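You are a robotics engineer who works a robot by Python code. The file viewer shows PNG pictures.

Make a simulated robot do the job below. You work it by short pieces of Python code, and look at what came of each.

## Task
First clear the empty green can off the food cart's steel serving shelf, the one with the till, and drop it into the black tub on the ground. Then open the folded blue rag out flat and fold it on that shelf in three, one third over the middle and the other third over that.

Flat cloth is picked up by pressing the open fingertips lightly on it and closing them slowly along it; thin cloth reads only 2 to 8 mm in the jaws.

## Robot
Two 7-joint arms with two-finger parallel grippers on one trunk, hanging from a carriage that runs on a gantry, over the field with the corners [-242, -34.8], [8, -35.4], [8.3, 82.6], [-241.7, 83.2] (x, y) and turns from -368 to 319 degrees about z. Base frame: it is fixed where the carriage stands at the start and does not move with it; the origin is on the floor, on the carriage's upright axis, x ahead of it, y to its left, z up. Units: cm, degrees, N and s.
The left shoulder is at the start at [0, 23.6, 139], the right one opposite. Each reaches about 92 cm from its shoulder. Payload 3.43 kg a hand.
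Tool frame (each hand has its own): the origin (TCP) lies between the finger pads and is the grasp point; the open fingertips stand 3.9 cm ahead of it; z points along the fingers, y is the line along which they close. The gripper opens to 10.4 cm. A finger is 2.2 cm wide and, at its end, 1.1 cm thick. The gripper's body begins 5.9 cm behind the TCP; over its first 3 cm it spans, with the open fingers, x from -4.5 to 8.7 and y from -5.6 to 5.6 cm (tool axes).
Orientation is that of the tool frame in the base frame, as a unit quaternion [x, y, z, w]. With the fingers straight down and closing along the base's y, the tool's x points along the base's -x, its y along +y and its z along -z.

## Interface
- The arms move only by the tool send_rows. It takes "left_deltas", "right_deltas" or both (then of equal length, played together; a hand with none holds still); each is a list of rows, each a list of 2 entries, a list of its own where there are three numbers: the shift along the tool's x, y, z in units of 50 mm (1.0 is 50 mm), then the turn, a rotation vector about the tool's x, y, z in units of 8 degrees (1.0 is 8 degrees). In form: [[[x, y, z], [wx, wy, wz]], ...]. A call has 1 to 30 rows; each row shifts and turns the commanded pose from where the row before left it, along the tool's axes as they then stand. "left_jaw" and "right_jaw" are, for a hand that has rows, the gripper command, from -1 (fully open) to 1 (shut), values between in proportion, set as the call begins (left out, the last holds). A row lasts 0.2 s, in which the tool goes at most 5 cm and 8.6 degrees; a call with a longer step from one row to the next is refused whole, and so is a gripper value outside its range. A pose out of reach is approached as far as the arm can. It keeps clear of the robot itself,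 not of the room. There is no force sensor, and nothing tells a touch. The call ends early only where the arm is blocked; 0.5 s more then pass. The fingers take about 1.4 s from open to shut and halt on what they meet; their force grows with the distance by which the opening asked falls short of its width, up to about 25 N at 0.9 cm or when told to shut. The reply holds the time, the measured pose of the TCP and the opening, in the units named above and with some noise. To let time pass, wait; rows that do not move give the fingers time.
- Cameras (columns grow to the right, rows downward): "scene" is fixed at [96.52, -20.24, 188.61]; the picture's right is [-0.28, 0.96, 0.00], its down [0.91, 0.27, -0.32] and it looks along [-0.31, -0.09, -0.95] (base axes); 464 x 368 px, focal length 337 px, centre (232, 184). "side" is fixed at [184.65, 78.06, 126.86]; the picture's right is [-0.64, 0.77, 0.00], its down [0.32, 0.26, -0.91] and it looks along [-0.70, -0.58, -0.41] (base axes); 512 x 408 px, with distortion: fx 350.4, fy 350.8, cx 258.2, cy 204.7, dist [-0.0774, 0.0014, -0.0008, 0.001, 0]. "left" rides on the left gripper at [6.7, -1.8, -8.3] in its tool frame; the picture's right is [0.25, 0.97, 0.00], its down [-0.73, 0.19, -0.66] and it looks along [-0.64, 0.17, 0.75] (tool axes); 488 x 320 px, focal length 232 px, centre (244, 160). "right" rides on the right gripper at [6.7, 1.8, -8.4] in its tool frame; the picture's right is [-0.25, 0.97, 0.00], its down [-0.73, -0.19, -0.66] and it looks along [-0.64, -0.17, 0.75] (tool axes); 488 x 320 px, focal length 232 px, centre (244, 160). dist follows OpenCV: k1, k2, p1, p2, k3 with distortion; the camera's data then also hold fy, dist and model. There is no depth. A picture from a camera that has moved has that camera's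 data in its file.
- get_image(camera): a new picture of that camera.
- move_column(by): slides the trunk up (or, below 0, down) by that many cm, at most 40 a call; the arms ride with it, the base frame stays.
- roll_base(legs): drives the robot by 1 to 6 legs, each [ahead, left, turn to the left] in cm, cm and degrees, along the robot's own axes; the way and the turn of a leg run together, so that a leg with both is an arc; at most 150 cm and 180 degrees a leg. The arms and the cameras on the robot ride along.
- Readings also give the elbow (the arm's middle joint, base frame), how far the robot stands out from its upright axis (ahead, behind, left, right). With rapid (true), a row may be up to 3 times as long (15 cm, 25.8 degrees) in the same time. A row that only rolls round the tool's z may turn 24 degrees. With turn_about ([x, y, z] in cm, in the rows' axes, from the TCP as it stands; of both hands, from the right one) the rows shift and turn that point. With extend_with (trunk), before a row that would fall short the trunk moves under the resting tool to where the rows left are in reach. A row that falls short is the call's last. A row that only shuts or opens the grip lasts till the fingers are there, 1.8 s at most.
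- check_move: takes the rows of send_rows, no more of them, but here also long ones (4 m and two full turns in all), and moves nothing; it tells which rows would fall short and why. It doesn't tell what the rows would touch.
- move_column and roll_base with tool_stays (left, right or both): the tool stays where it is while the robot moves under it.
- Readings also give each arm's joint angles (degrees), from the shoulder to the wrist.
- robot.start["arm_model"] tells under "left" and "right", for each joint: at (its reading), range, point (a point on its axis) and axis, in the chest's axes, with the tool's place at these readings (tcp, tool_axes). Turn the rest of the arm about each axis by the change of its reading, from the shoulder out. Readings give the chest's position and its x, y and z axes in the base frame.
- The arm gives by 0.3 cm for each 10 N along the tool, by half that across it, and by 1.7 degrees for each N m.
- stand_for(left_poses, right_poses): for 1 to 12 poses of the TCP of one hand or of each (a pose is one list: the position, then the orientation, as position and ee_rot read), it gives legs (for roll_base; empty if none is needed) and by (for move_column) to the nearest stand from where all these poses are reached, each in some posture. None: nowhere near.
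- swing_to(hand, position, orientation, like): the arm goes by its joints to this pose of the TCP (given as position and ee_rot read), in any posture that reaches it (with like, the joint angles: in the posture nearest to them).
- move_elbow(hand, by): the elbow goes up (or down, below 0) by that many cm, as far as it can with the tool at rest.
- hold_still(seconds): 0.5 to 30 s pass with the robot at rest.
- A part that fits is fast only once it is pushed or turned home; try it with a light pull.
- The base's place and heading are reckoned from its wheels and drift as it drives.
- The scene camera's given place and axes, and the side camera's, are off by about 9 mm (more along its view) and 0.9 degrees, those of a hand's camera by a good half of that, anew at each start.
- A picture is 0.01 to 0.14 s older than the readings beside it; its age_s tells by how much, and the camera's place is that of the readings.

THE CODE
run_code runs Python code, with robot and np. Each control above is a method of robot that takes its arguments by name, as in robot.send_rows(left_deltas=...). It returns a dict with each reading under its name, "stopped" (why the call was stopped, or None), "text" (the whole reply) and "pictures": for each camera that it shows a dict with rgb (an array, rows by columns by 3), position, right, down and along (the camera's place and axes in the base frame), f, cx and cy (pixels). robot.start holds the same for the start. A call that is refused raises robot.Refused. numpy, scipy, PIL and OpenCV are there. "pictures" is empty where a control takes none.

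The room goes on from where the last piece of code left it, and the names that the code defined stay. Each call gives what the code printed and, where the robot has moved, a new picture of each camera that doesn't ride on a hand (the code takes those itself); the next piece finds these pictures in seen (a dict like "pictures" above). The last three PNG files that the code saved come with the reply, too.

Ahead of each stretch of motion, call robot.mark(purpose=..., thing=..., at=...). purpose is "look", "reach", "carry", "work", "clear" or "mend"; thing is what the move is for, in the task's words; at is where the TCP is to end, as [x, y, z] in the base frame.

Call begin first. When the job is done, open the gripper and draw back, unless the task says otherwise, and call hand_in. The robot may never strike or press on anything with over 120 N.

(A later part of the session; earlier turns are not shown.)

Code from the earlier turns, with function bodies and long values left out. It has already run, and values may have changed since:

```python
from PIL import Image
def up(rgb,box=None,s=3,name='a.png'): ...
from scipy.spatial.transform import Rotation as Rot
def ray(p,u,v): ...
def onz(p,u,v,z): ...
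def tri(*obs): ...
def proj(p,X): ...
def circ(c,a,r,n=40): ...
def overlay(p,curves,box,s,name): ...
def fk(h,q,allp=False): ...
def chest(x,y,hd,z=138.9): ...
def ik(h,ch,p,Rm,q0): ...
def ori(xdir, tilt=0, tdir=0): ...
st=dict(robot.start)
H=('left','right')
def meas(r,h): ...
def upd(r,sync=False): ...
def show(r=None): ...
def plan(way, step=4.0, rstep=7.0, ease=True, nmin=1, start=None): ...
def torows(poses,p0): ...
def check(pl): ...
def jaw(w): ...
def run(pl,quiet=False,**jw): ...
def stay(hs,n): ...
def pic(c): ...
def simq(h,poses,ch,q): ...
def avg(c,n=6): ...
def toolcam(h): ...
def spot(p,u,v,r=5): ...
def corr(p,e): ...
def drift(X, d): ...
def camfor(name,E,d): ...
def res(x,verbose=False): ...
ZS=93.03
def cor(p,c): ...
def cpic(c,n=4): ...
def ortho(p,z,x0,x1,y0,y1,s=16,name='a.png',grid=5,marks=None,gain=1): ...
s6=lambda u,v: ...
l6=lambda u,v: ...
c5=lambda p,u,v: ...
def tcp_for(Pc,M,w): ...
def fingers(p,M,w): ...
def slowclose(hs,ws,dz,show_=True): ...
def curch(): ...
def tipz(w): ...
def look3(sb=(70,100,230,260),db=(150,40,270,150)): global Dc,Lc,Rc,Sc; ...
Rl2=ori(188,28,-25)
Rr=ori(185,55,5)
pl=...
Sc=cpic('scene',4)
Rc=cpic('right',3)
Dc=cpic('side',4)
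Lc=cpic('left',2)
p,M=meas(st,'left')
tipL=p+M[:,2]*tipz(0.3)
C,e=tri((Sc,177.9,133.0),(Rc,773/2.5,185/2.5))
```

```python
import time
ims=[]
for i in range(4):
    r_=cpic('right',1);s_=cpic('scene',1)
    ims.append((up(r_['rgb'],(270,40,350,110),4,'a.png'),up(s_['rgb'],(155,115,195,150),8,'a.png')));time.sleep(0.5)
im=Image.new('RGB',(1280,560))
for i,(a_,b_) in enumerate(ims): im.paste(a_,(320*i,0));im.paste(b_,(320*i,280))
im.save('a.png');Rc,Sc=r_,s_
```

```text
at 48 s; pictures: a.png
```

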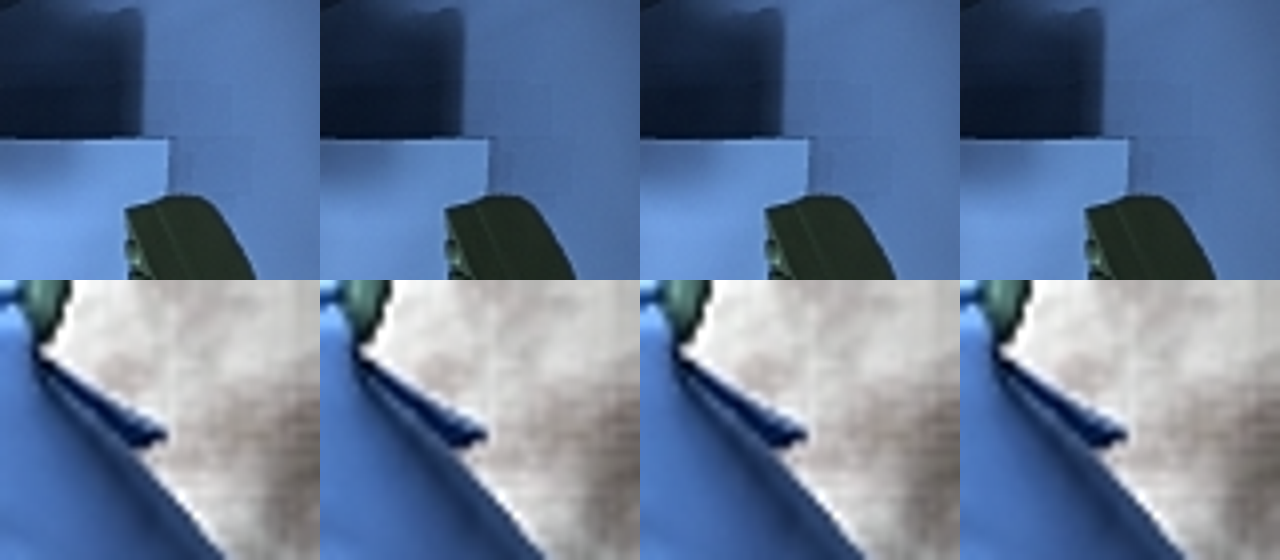

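```python
C,e=tri((Sc,176,134.4),(Rc,312,74.75));print(C,e);Rprev=Rc
Rr=ori(181,60,1)
Gr=C-Rr@[0.9,0.85,0.0];print(Gr)
pl=plan({'right':[(Gr-Rr[:,2]*6,Rr)]},step=2.5)
r=check(pl);check(plan({'right':[(Gr-Rr[:,2]*6,Rr),(Gr,Rr)]}))
if 'every row is in reach' in r['text']:
    run(pl)
    Rc=cpic('right',1);Sc=cpic('scene',1)
    overlay(Rc,[C[None]],(120,0,380,280),4,'a.png');overlay(Sc,[C[None]],(135,95,210,195),10,'b.png')
```

```text
[ 62.55 -44.95 110.14] [0.07, 0.07]
[ 63.01 -45.79 110.92]
3 rows: every row is in reach
5 rows: every row is in reach
t 48.6 stopped None base [7.2, -32.65, -12.1] chest [7.07, -32.45, 121.34]
  left [ 67.13 -43.96 129.1 ] err [0.13 0.04 0.1 ] 0.2 open 0.27 q [-21.5, 63.0, 34.7, 46.3, 107.5, 157.5, 150.4] elb [36.85, -25.92, 120.08]
  right [ 57.82 -45.78 113.91] err [ 0.    0.1  -0.01] 0.3 open 6.0 q [-26.0, -6.4, 53.2, 96.2, 137.5, 100.9, 156.5] elb [14.32, -52.48, 96.7]
at 49 s; pictures: scene, side, a.png, b.png
```

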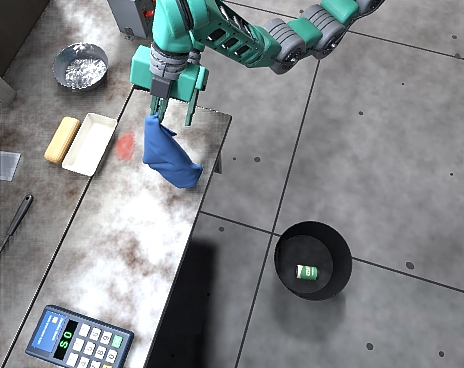

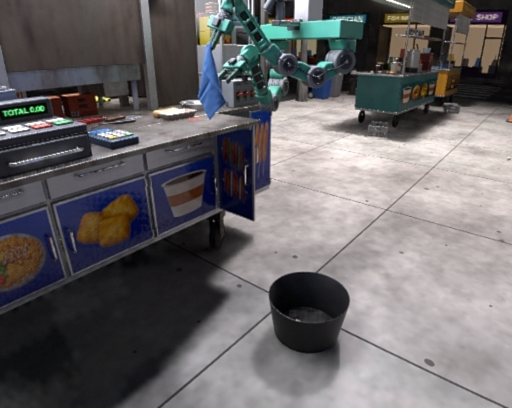

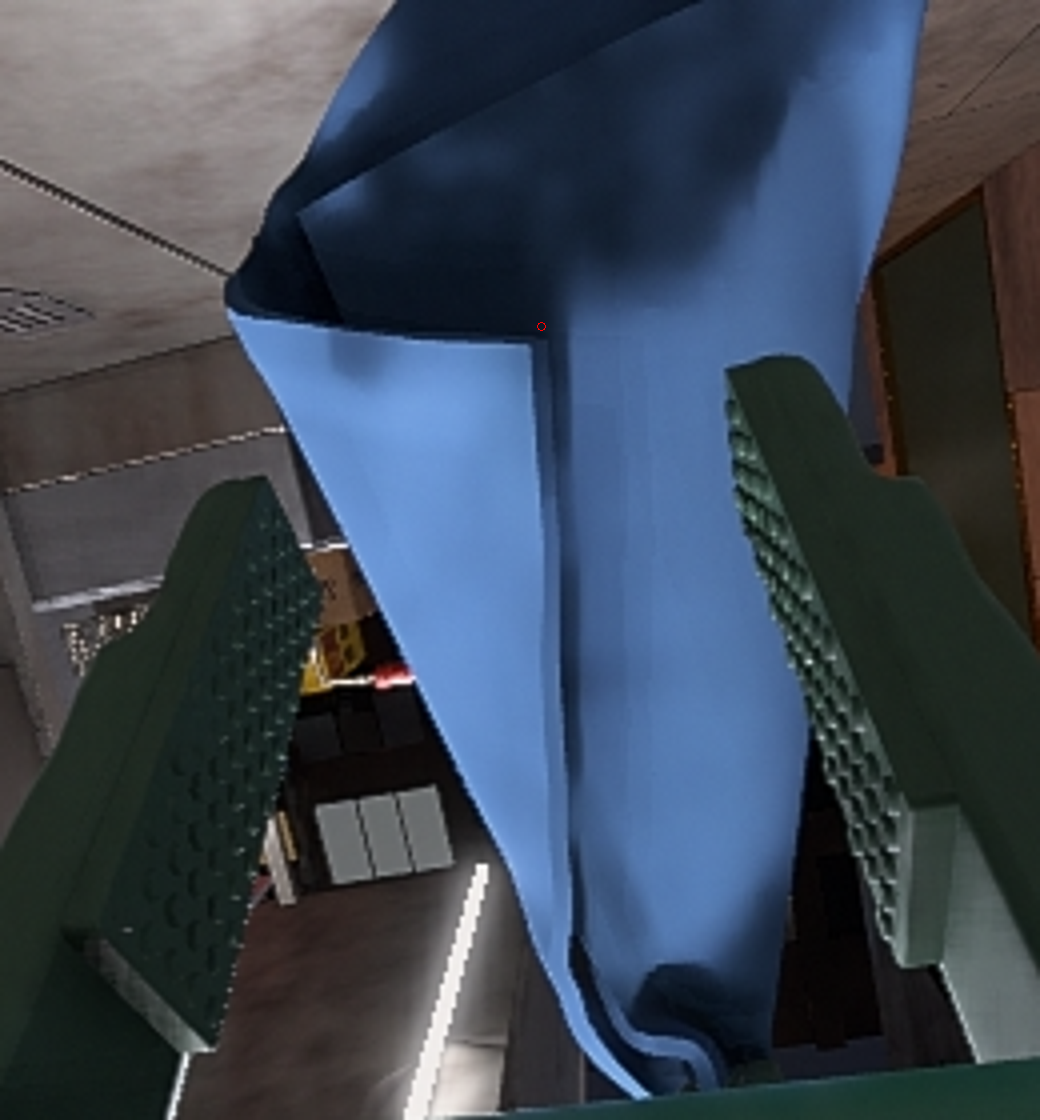

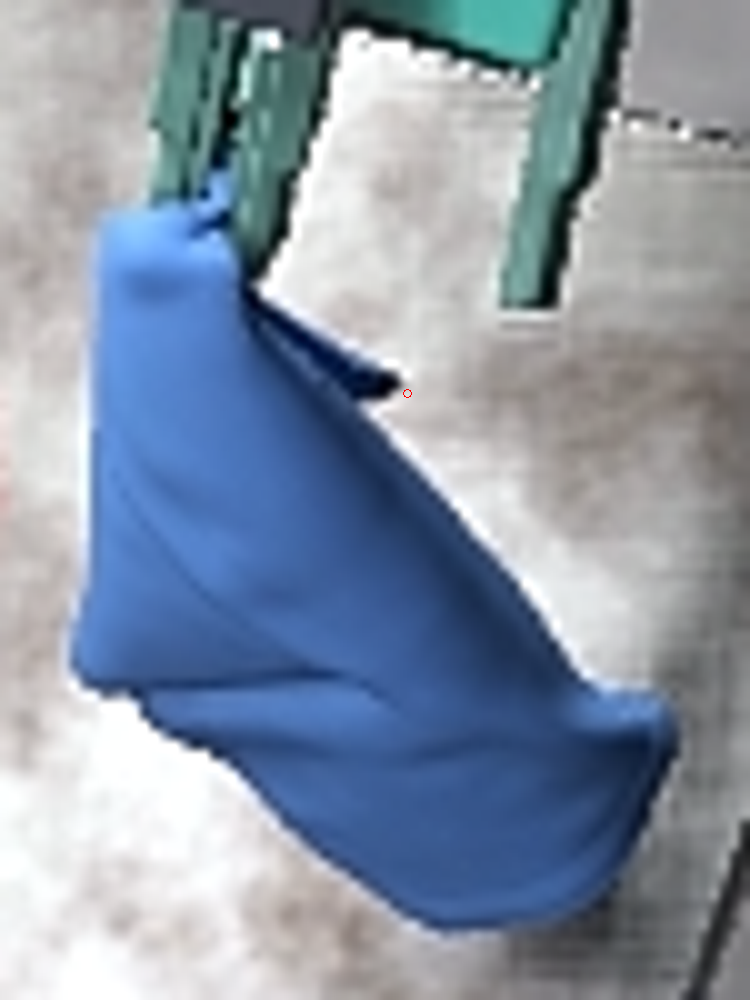

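```python
C,e=tri((Sc,175,133.4),(Rc,255,85.5));print(C,e)
Gr=C-Rr@[0.9,0.85,-0.1]
robot.mark(purpose='reach',thing='second corner of the hanging blue rag',at=Gr.tolist())
run(plan({'right':[(Gr,Rr)]},step=2.2),quiet=True,right=5.0)
Ra=cpic('right',1)
run(stay(['right'],1),right=0)
Rc=cpic('right',1)
i1=up(Ra['rgb'],(150,0,350,280),3.2,'a.png');i2=up(Rc['rgb'],(150,0,350,280),3.2,'a.png')
im=Image.new('RGB',(1280,896));im.paste(i1,(0,0));im.paste(i2,(640,0));im.save('a.png')
```

```text
[ 62.46 -45.07 110.38] [0.06, 0.06]
t 56.0 stopped None base [7.2, -32.65, -12.1] chest [7.08, -32.44, 121.34]
  left [ 67.15 -43.95 129.1 ] err [0.15 0.05 0.1 ] 0.3 open 0.27 q [-21.5, 63.0, 34.7, 46.3, 107.5, 157.5, 150.4] elb [36.85, -25.92, 120.08]
  right [ 63.15 -45.76 111.18] err [0.14 0.15 0.07] 0.4 open 0.32 q [-24.3, 0.5, 47.7, 88.5, 142.7, 92.2, 160.2] elb [16.54, -52.19, 97.13]
at 56 s; pictures: scene, side, a.png
```

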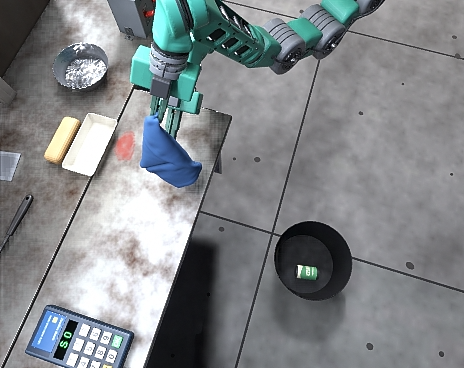

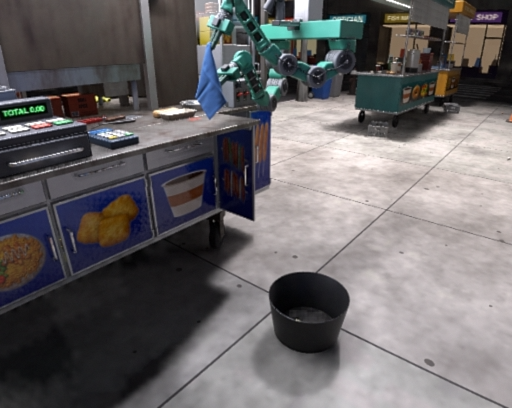

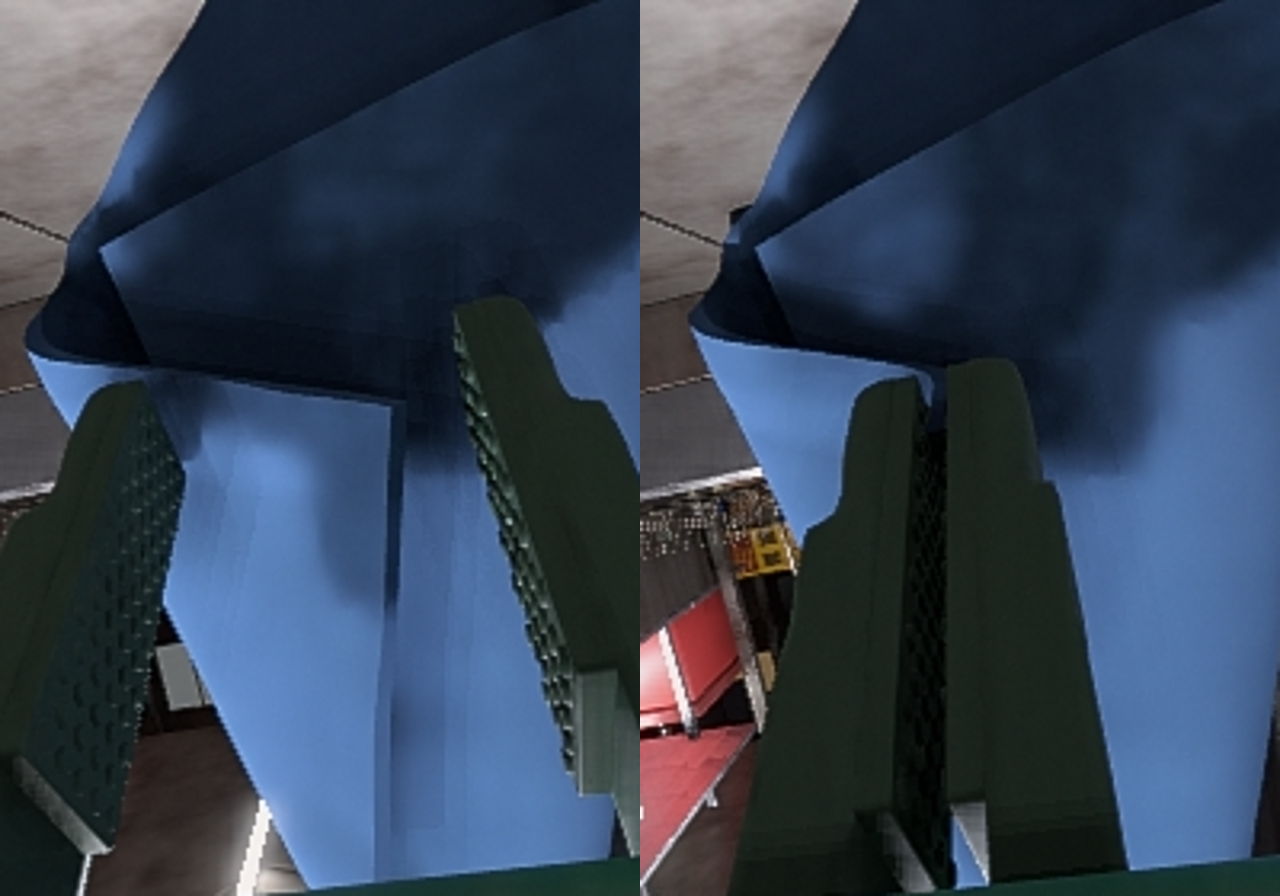

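```python
RL=ori(90,40,-5);RRt=ori(270,40,0)
pl=plan({'left':[([68.5,-41.5,126.5],ori(140,34,-15)),([70,-40,123],RL)],'right':[([66,-54.5,115.5],ori(225,50,0)),([70,-59.5,123],RRt)]},step=2.5,rstep=6.5)
r=check(pl)
print([round(float(np.linalg.norm(a[0]-b[0])),1) for a,b in zip(pl['left'],pl['right'])])
if 'every row is in reach' in r['text']:
    robot.mark(purpose='work',thing='spread the blue rag between both hands',at=[70,-59.5,123])
    run(pl)
    look3(sb=(60,60,230,220),db=(150,35,260,140))
```

```text
18 rows: every row is in reach
[18.2, 17.9, 17.6, 17.4, 17.2, 17.2, 17.1, 17.2, 17.2, 17.3, 17.5, 17.7, 17.9, 18.2, 18.6, 19.0, 19.3, 19.5]
t 60.3 stopped None base [7.19, -32.65, -12.1] chest [7.12, -32.44, 121.94]
  left [ 70.02 -39.96 123.13] err [0.02 0.04 0.13] 0.4 open 0.27 q [-21.5, 38.5, 51.3, 50.5, 115.3, 129.5, 66.6] elb [33.75, -23.59, 112.89]
  right [ 70.18 -59.57 122.97] err [ 0.18 -0.07 -0.03] 0.3 open 0.27 q [-7.7, 38.7, 54.6, 44.6, 141.5, 120.7, 45.7] elb [28.4, -57.25, 113.88]
at 61 s; pictures: scene, side, a.png, b.png, c.png
```

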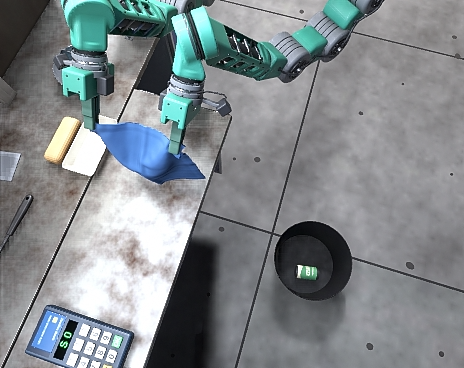

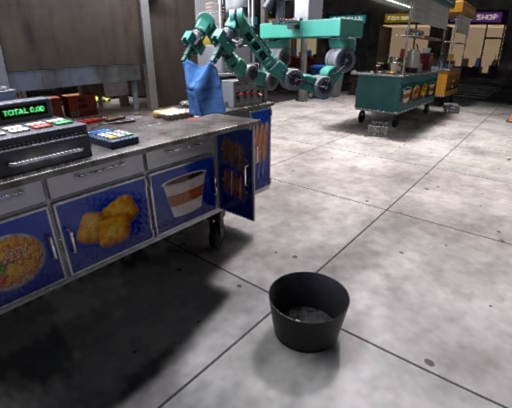

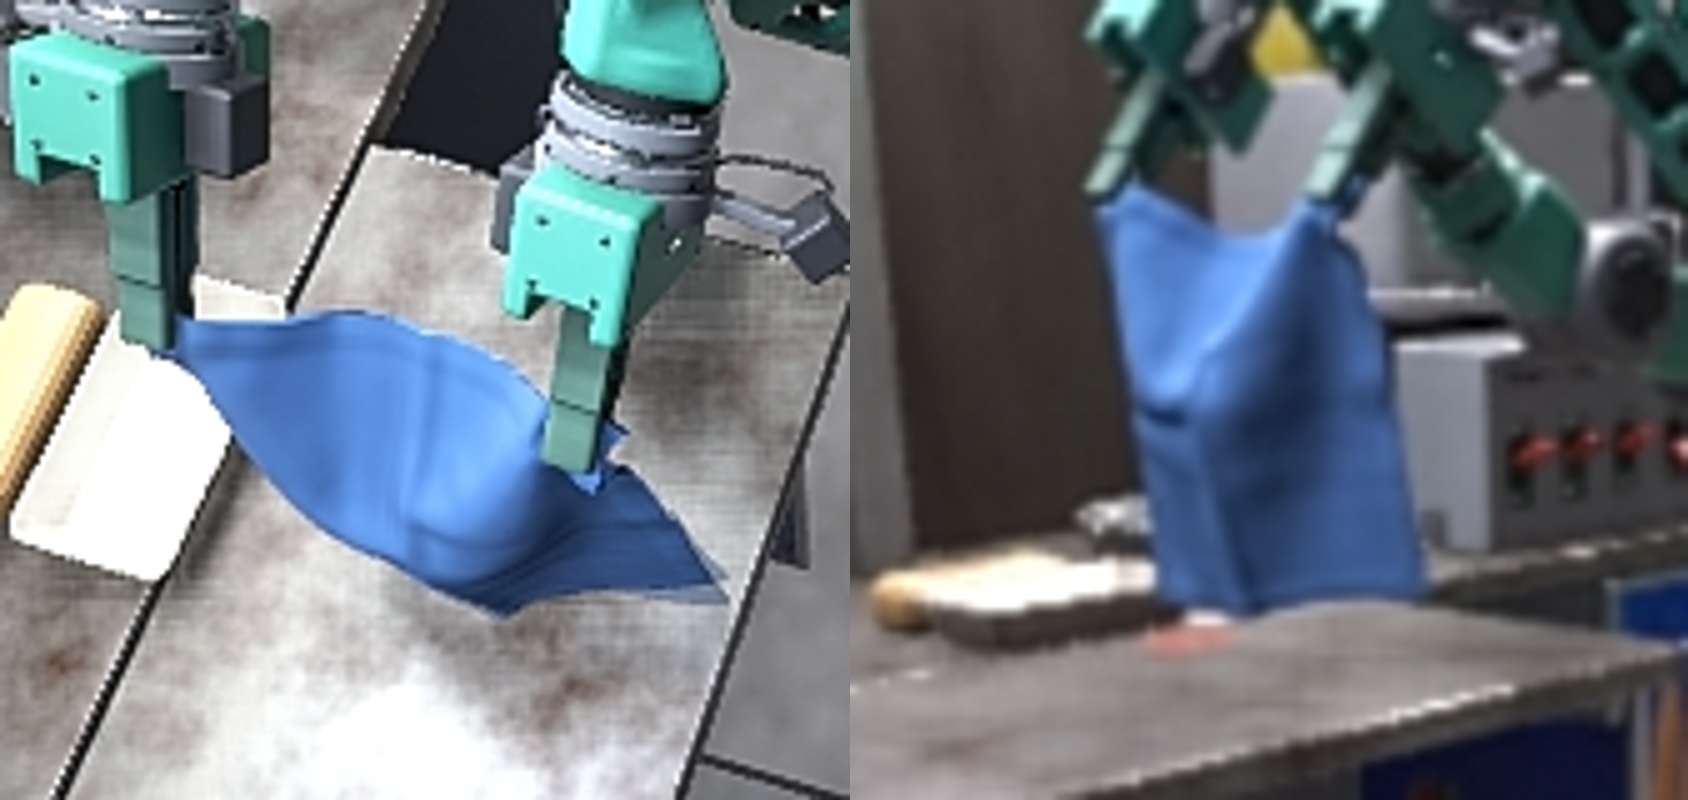

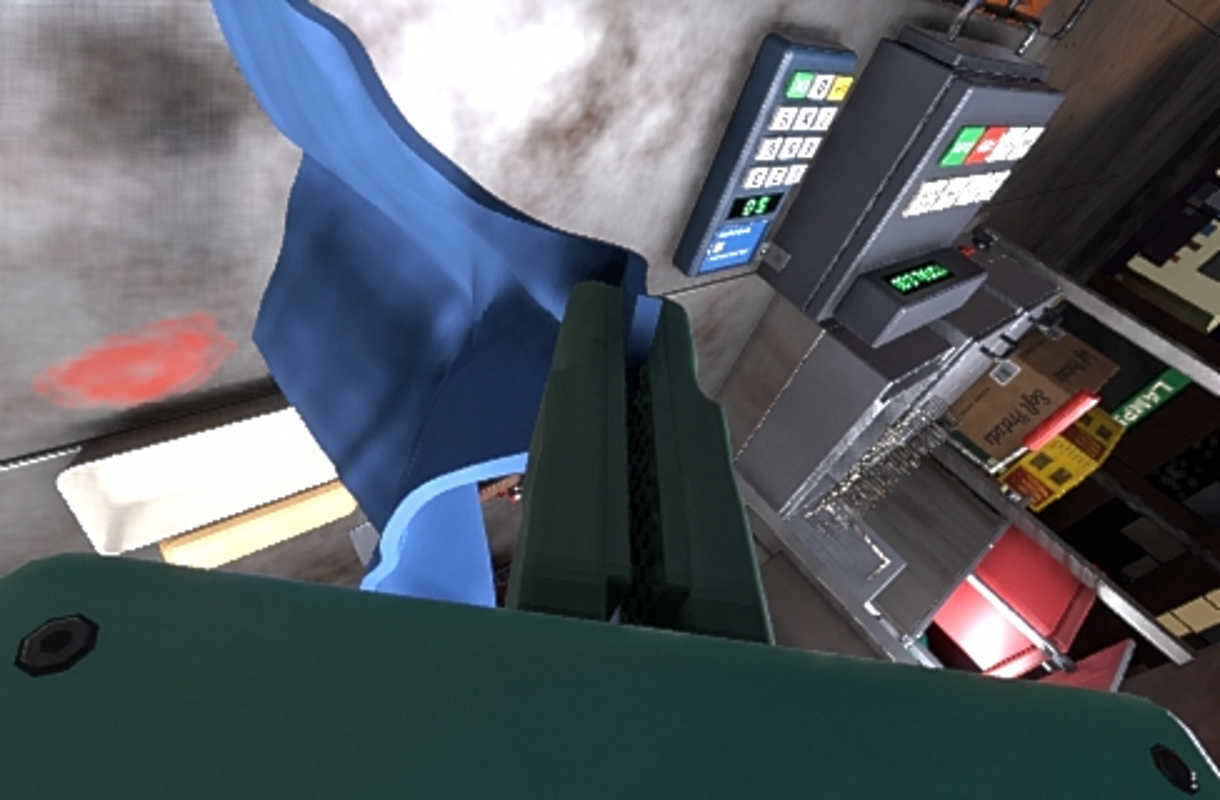

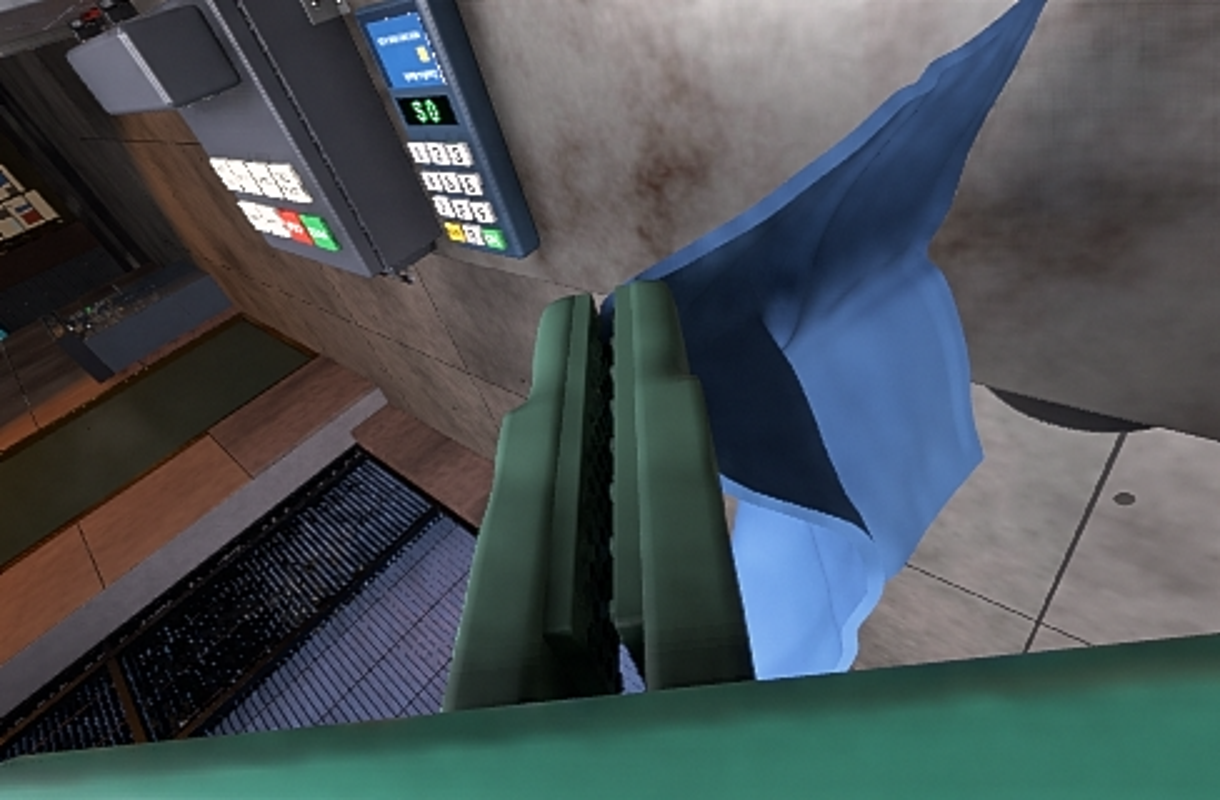

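```python
sx=lambda u,v:(Sc,60+u/5,60+v/5);dx=lambda u,v:(Dc,150+(u-850)/7.62,35+v/7.62)
A_=tri(sx(727,602),dx(1425,597),(Rc,983/2.5,457/2.5));print('A',A_)
B_=tri((Lc,252/2.5,340/2.5),dx(1160,600));print('B',B_)
m_=tri(sx(507,617),dx(1238,620),(Rc,930/2.5,258/2.5),(Lc,303/2.5,150/2.5));print('mid bottom',m_)
print(np.linalg.norm(A_[0]-m_[0]),np.linalg.norm(B_[0]-m_[0]))
tl_=meas(st,'left');tr_=meas(st,'right');tL=tl_[0]+tl_[1][:,2]*2;tR=tr_[0]+tr_[1][:,2]*2;print(tL,tR,np.linalg.norm(tL-A_[0]),np.linalg.norm(tR-B_[0]))
# top hem: match scene points with the hem line in the side picture
hemD=np.array([(1125,183),(1160,203),(1200,228),(1235,238),(1262,236),(1285,215),(1305,198)])
t=np.linspace(0,len(hemD)-1,200);hd=np.stack([np.interp(t,np.arange(len(hemD)),hemD[:,i]) for i in(0,1)],1)
pts=[]
for uv in [(180,318),(240,321),(300,319),(345,309),(390,320),(430,335),(500,365),(548,405)]:
    best=min((tri(sx(*uv),dx(*w)) for w in hd),key=lambda a:a[1][0]);pts.append(best[0]);print(best)
pts=np.array(pts);print(np.linalg.norm(np.diff(pts,axis=0),axis=1).sum())
```

```text
A (array([ 68.3 , -35.81,  99.34]), [0.52, 0.22, 0.55])
B (array([ 68.58, -60.08,  96.96]), [0.05, 0.05])
mid bottom (array([ 72.52, -47.79,  97.52]), [0.24, 0.17, 0.23, 0.31])
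12.831258706767624 12.918254526057302
[ 71.3  -40.09 121.6 ] [ 71.47 -59.57 121.44] 22.85945978691052 24.659850815282606
(array([ 70.56, -58.23, 122.77]), [0.01, 0.01])
(array([ 69.48, -56.35, 121.59]), [0.0, 0.0])
(array([ 68.03, -54.59, 120.15]), [0.0, 0.0])
(array([ 66.73, -53.15, 119.56]), [0.01, 0.01])
(array([ 66.66, -50.95, 119.61]), [0.01, 0.01])
(array([ 67.17, -48.63, 120.36]), [0.01, 0.01])
(array([ 68.37, -44.55, 121.95]), [0.05, 0.05])
(array([ 69.96, -42.18, 122.06]), [0.53, 0.53])
19.282201333764405
at 61 s; pictures: none, as the robot has not moved
```

```python
ortho(Sc,ZS,40,85,-72,-30,18,'c.png')
def pairpose(x,h,lean,yl=-38.7,yr=-61.2,dl=0.9):
    out={}
    for hand,y,xd,d in(('left',yl,90,dl),('right',yr,270,0)):
        M=ori(xd,lean,0);out[hand]=(np.array([x,y,ZS+h])+M[:,2]*(d-2.0),M)
    return out
def ways(l): return {h:[w[h] for w in l] for h in H}
pl=plan(ways([pairpose(74.5,25.8,36)]),step=1.2)
r=check(pl)
lay=[pairpose(70,22.7,35),pairpose(64,17.5,35),pairpose(57.5,11,35),pairpose(52,5,37),pairpose(47.0,1.55,40)]
check(plan(ways([pairpose(74.5,25.8,36)]+lay),step=2.0))
if 'every row is in reach' in r['text']:
    robot.mark(purpose='work',thing='stretch the blue rag over the shelf',at=pl['right'][-1][0].tolist())
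    run(pl)
    Sc=cpic('scene',2);Dc=cpic('side',2);Lc=cpic('left',1);Rc=cpic('right',1)
    i1=up(Sc['rgb'],(60,60,230,220),5,'a.png');i2=up(Dc['rgb'],(150,35,260,140),7.62,'a.png')
    im=Image.new('RGB',(i1.width+i2.width,800));im.paste(i1,(0,0));im.paste(i2,(i1.width,0));im.save('a.png')
    i1=up(Lc['rgb'],(60,0,330,280),3,'b.png');i2=up(Rc['rgb'],(170,0,440,280),3,'b.png')
    im=Image.new('RGB',(1620,840));im.paste(i1,(0,0));im.paste(i2,(810,0));im.save('b.png')
```

```text
6 rows: every row is in reach
23 rows: every row is in reach
t 64.0 stopped None base [7.19, -32.65, -12.1] chest [7.11, -32.42, 121.94]
  left [ 73.84 -38.78 119.76] err [-0.01 -0.08  0.04] 0.3 open 0.27 q [-18.7, 44.1, 44.8, 44.8, 118.0, 125.9, 67.6] elb [35.69, -23.4, 113.78]
  right [ 73.43 -61.24 120.52] err [ 0.11 -0.04  0.07] 0.1 open 0.27 q [-6.3, 48.5, 45.9, 36.4, 144.3, 116.6, 46.8] elb [30.12, -58.34, 116.47]
at 65 s; pictures: scene, side, c.png, a.png, b.png
```

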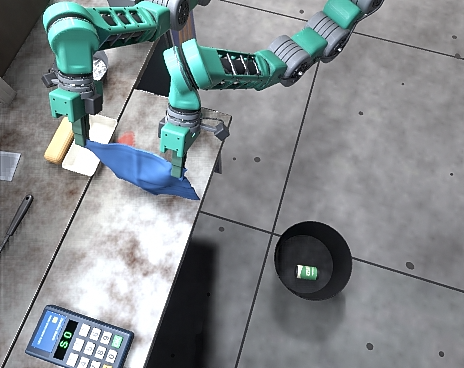

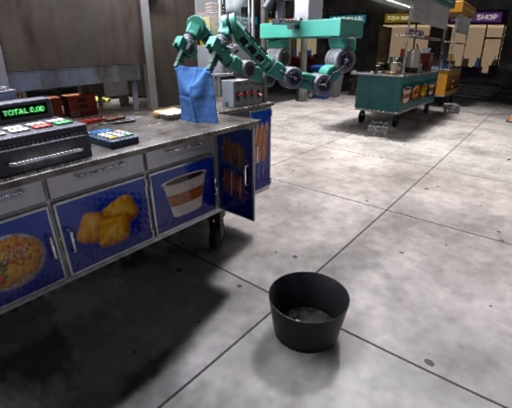

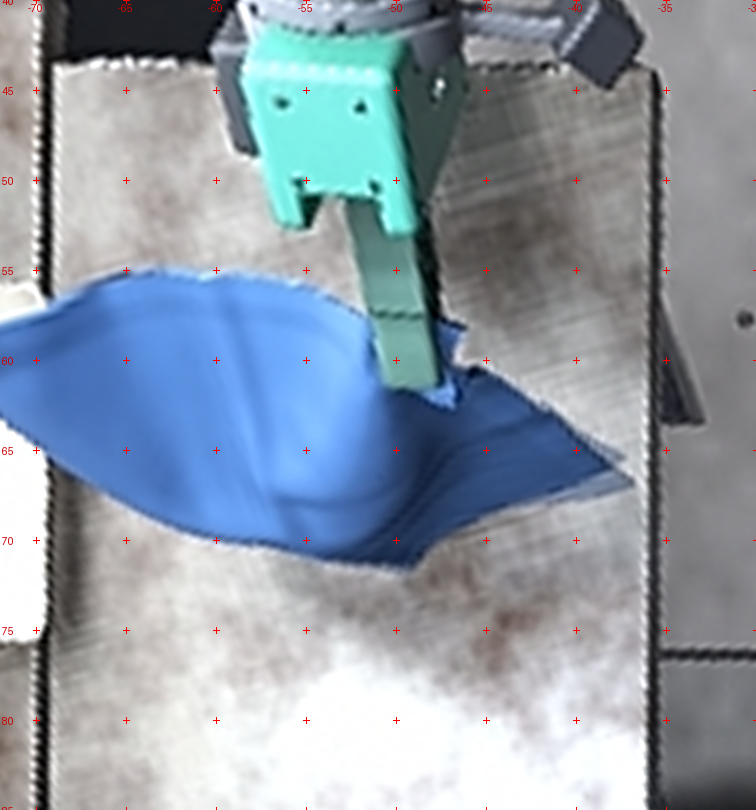

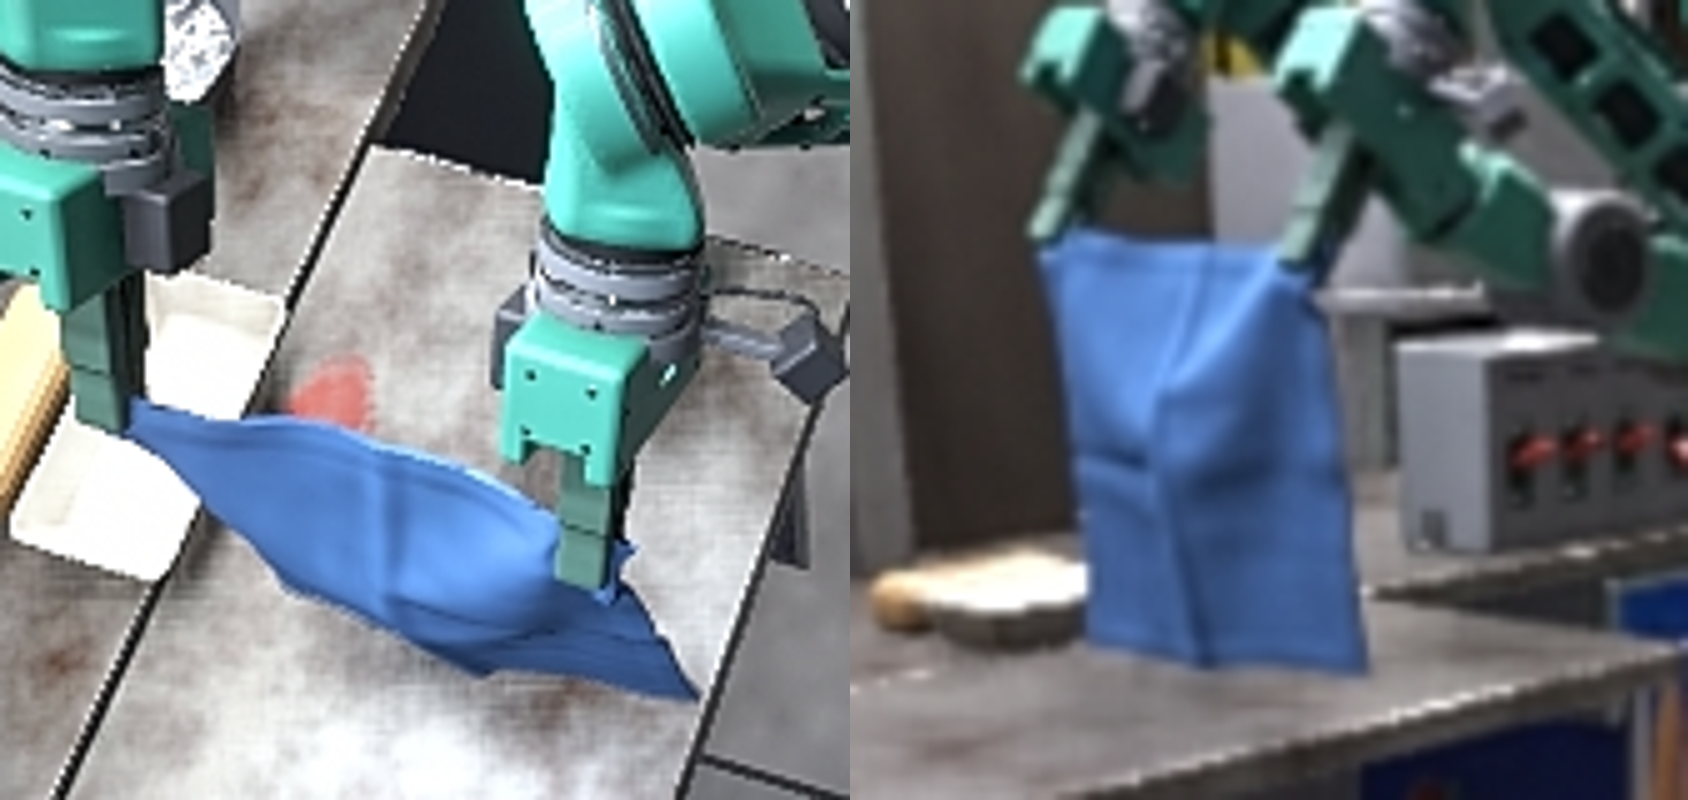

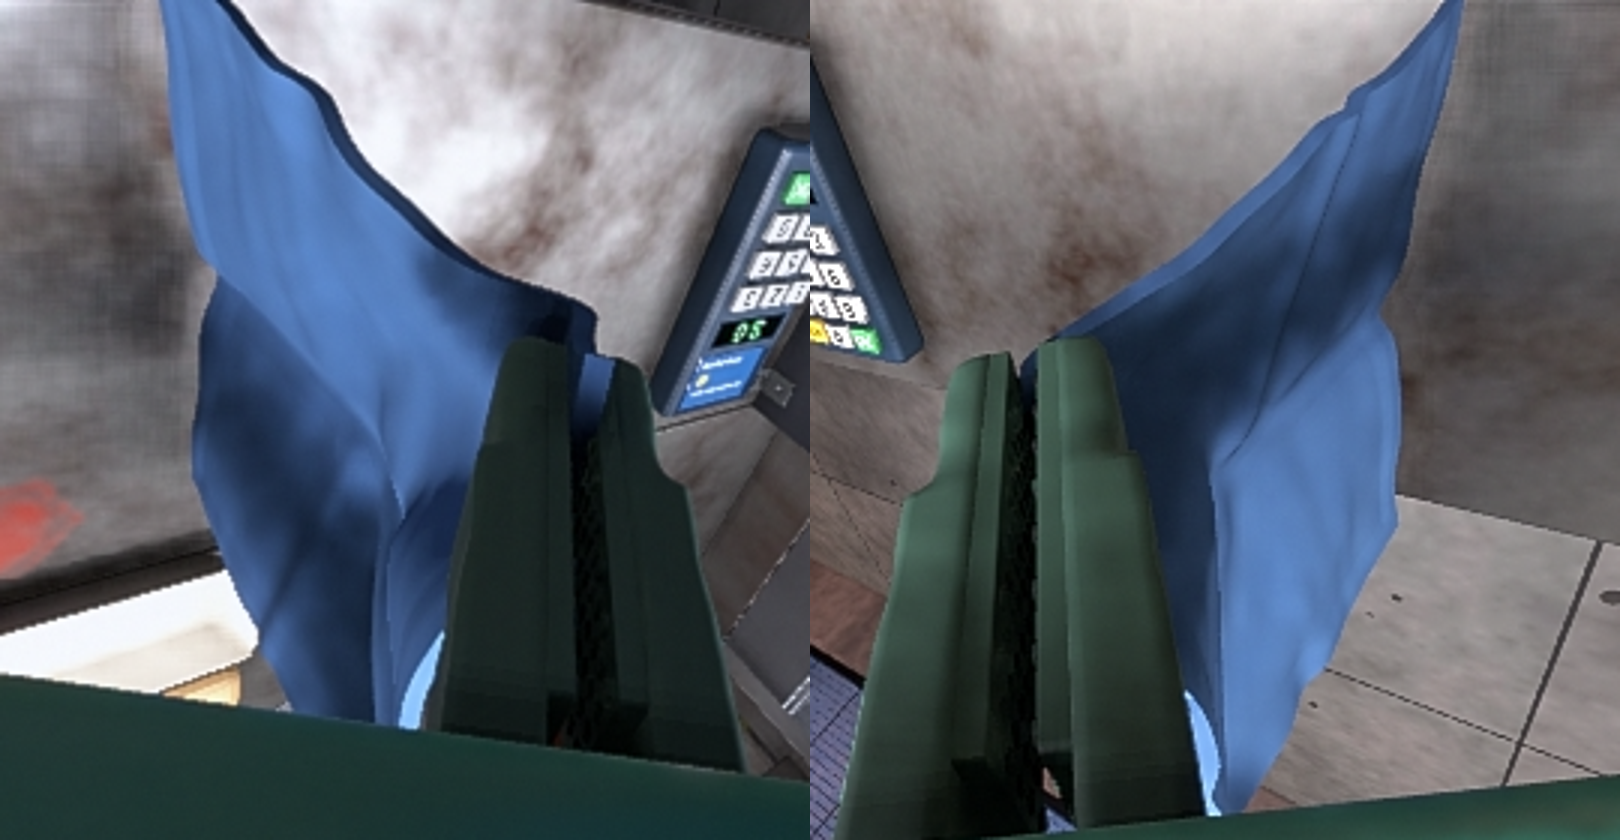

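```python
Sc=cpic('scene',3);Dc=cpic('side',3);Lc=cpic('left',1);Rc=cpic('right',1)
print('A',tri(sx(699,699),dx(1368,673),(Rc,170+(1397-810)/3,525/3)))
print('B',tri(sx(288,590),dx(1088,643),(Lc,60+192/3,475/3)))
print('mid',tri(sx(483,676),dx(1207,668)))
up(Sc['rgb'],(80,130,215,210),9,'a.png')
```

```text
A (array([ 73.62, -36.02,  95.67]), [0.1, 0.27, 0.18])
B (array([ 73.89, -61.26,  94.61]), [0.3, 0.18, 0.3])
mid (array([ 75.56, -48.27,  94.94]), [0.35, 0.35])
at 65 s; pictures: a.png
```

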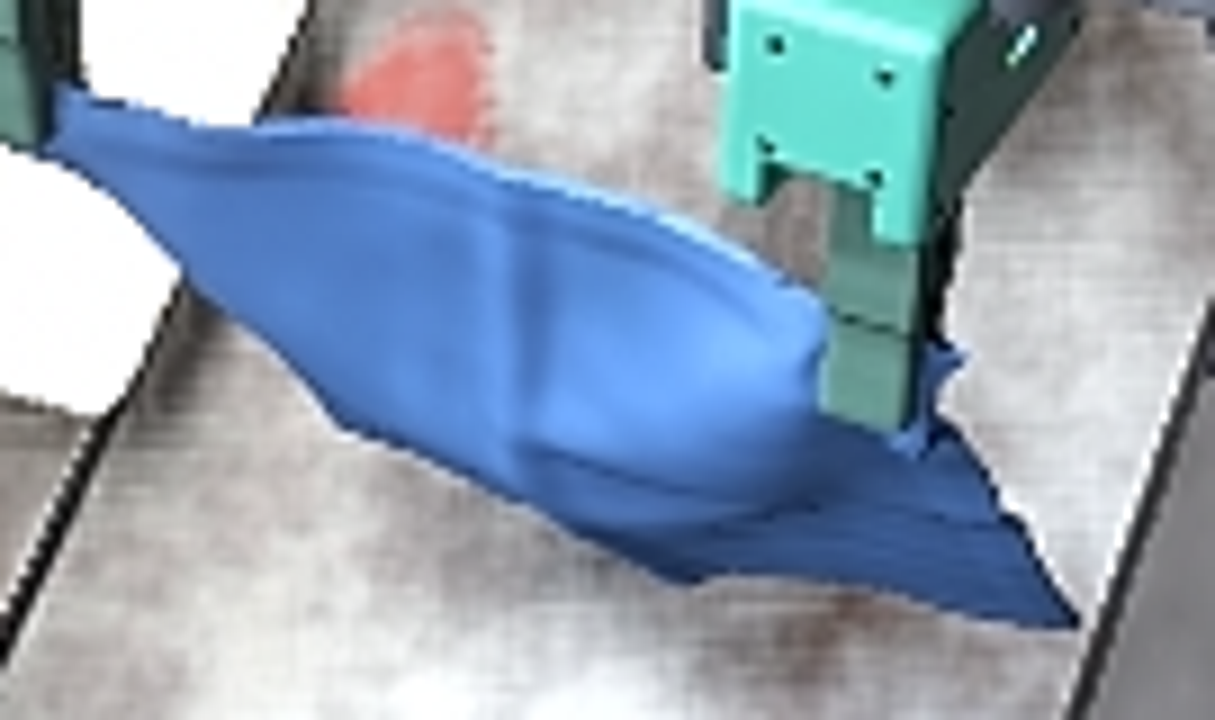

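```python
def pp(x,h,lean,phi,yl=-39.3,yr=-62.2,dl=1.7):
    out={}
    for hand,y,xd,d in(('left',yl,90,dl),('right',yr,270,0)):
        M=ori(xd,lean,0);f=np.radians(phi)
        out[hand]=(np.array([x+d*np.sin(f),y,ZS+h-d*np.cos(f)])-M[:,2]*2.0,M)
    return out
lay=[pp(73.6,24.3,36,5),pp(70,22,35,15),pp(64,17.2,35,30),pp(57.5,11,35,45),pp(52,5,36,60),pp(47.2,1.15,38,90)]
pl=plan(ways(lay),step=1.8)
r=check(pl)
if 'every row is in reach' in r['text']:
    robot.mark(purpose='work',thing='lay the blue rag out flat on the shelf',at=pl['right'][-1][0].tolist())
    run(pl)
    Sc=cpic('scene',3);Dc=cpic('side',2);Lc=cpic('left',1);Rc=cpic('right',1)
    ortho(Sc,ZS+0.3,40,80,-70,-30,24,'a.png')
    i1=up(Lc['rgb'],(60,0,460,280),2,'b.png');i2=up(Rc['rgb'],(30,0,430,280),2,'b.png')
    im=Image.new('RGB',(1600,560));im.paste(i1,(0,0));im.paste(i2,(800,0));im.save('b.png')
```

```text
23 rows: every row is in reach
t 70.4 stopped None base [7.2, -32.65, -12.1] chest [7.13, -32.44, 121.94]
  left [ 47.72 -39.19  95.79] err [0.05 0.11 0.03] 0.3 open 0.27 q [-41.0, -21.2, 47.3, 99.4, 108.0, 122.6, 88.6] elb [14.85, -13.14, 93.84]
  right [ 45.97 -62.15  95.85] err [0.   0.05 0.09] 0.3 open 0.27 q [0.4, -36.6, 51.7, 109.7, 154.2, 105.8, 46.2] elb [0.23, -54.93, 94.51]
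at 70 s; pictures: scene, side, a.png, b.png
```

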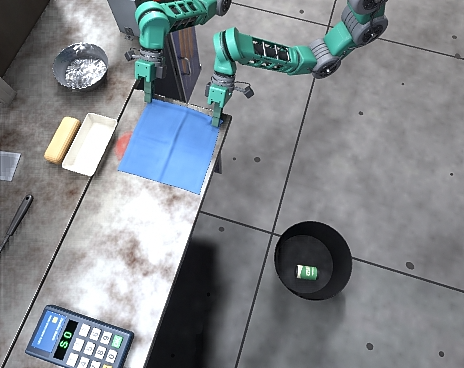

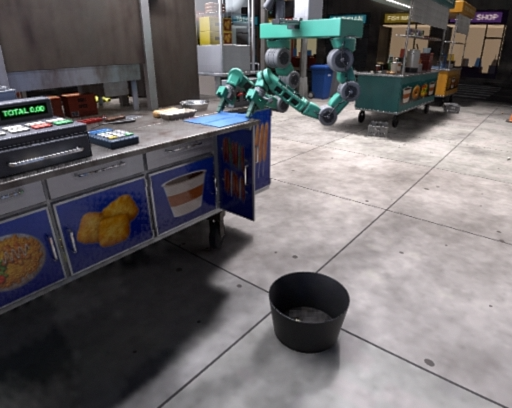

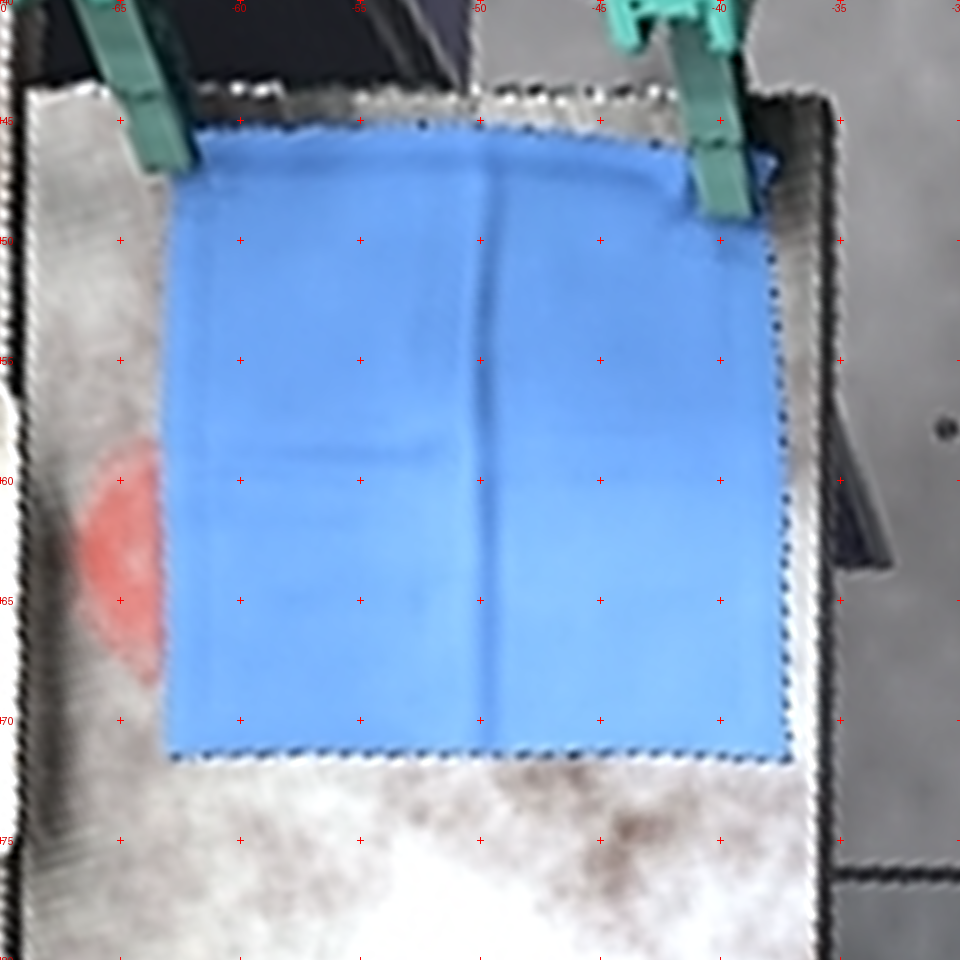

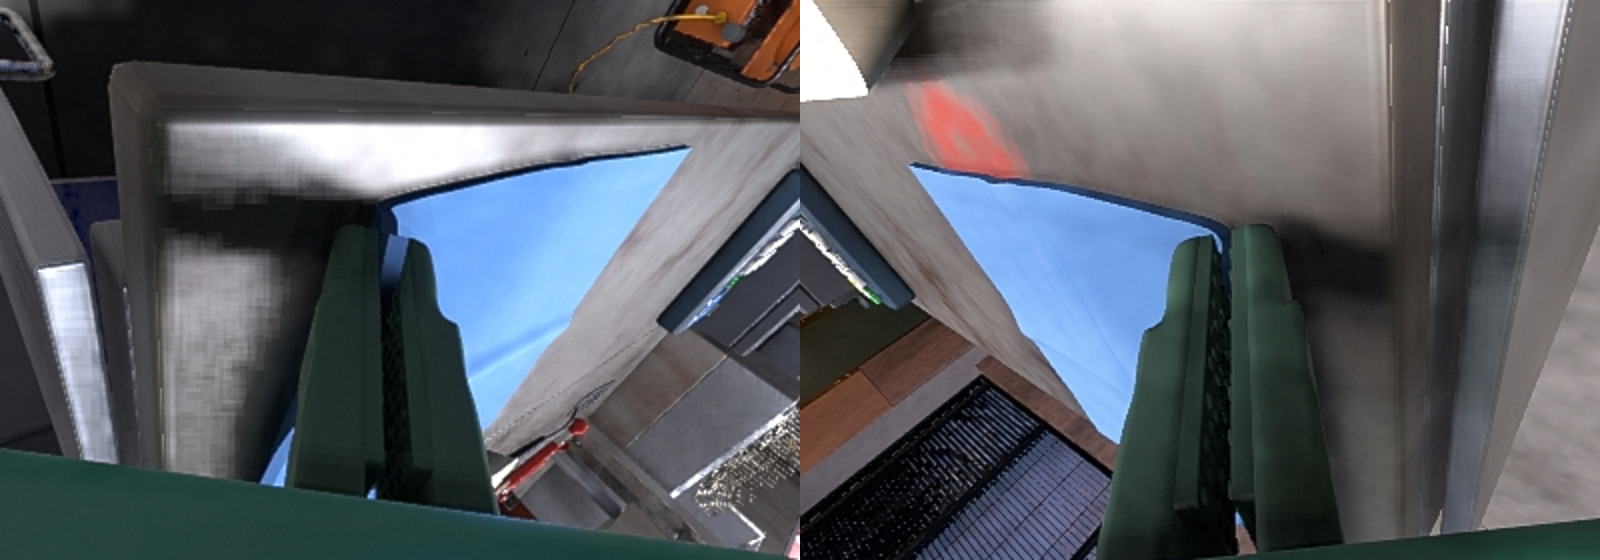

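```python
def tp(hand,x,y,h,lean,w,yaw=0):
    M=Rot.from_euler('z',yaw,degrees=True).as_matrix()@ori(90 if hand=='left' else 270,lean,0)
    return (np.array([x,y,ZS+h])-M[:,2]*tipz(w),M)
pl=plan({'left':[tp('left',46.0,-39.6,4.2,30,3.8),tp('left',46.5,-40.6,3.2,4,3.8)],'right':[tp('right',44.9,-61.6,3.8,30,3.8),tp('right',46.5,-59.6,3.2,4,3.8)]},step=1.6,rstep=6)
r=check(pl)
if 'every row is in reach' in r['text']:
    robot.mark(purpose='clear',thing='blue rag, opened out flat',at=pl['right'][-1][0].tolist())
    run(pl,left=3.8,right=3.8)
def look(x0=40,x1=80):
    global Sc,Dc,Lc,Rc
    Sc=cpic('scene',3);Dc=cpic('side',2);Lc=cpic('left',2);Rc=cpic('right',2)
    ortho(Sc,ZS+0.3,x0,x1,-70,-30,24,'a.png')
    i1=up(Lc['rgb'],(100,0,400,250),2.8,'b.png');i2=up(Rc['rgb'],(88,0,388,250),2.8,'b.png')
    im=Image.new('RGB',(1680,700));im.paste(i1,(0,0));im.paste(i2,(840,0));im.save('b.png')
    up(Dc['rgb'],(170,95,270,140),12,'c.png')
look()
```

```text
9 rows: every row is in reach
t 72.6 stopped None base [7.19, -32.65, -12.1] chest [7.07, -32.35, 121.42]
  left [ 46.33 -40.66  99.06] err [ 0.02 -0.06  0.18] 0.2 open 3.8 q [-31.7, -18.9, 88.8, 51.4, 101.5, 165.0, 56.6] elb [20.32, -17.02, 104.28]
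  right [ 46.26 -59.48  98.94] err [-0.05  0.12  0.06] 0.2 open 3.82 q [-6.5, -27.7, 93.2, 56.2, 108.0, 162.0, 12.4] elb [10.96, -56.51, 103.67]
at 73 s; pictures: scene, side, a.png, b.png, c.png
```

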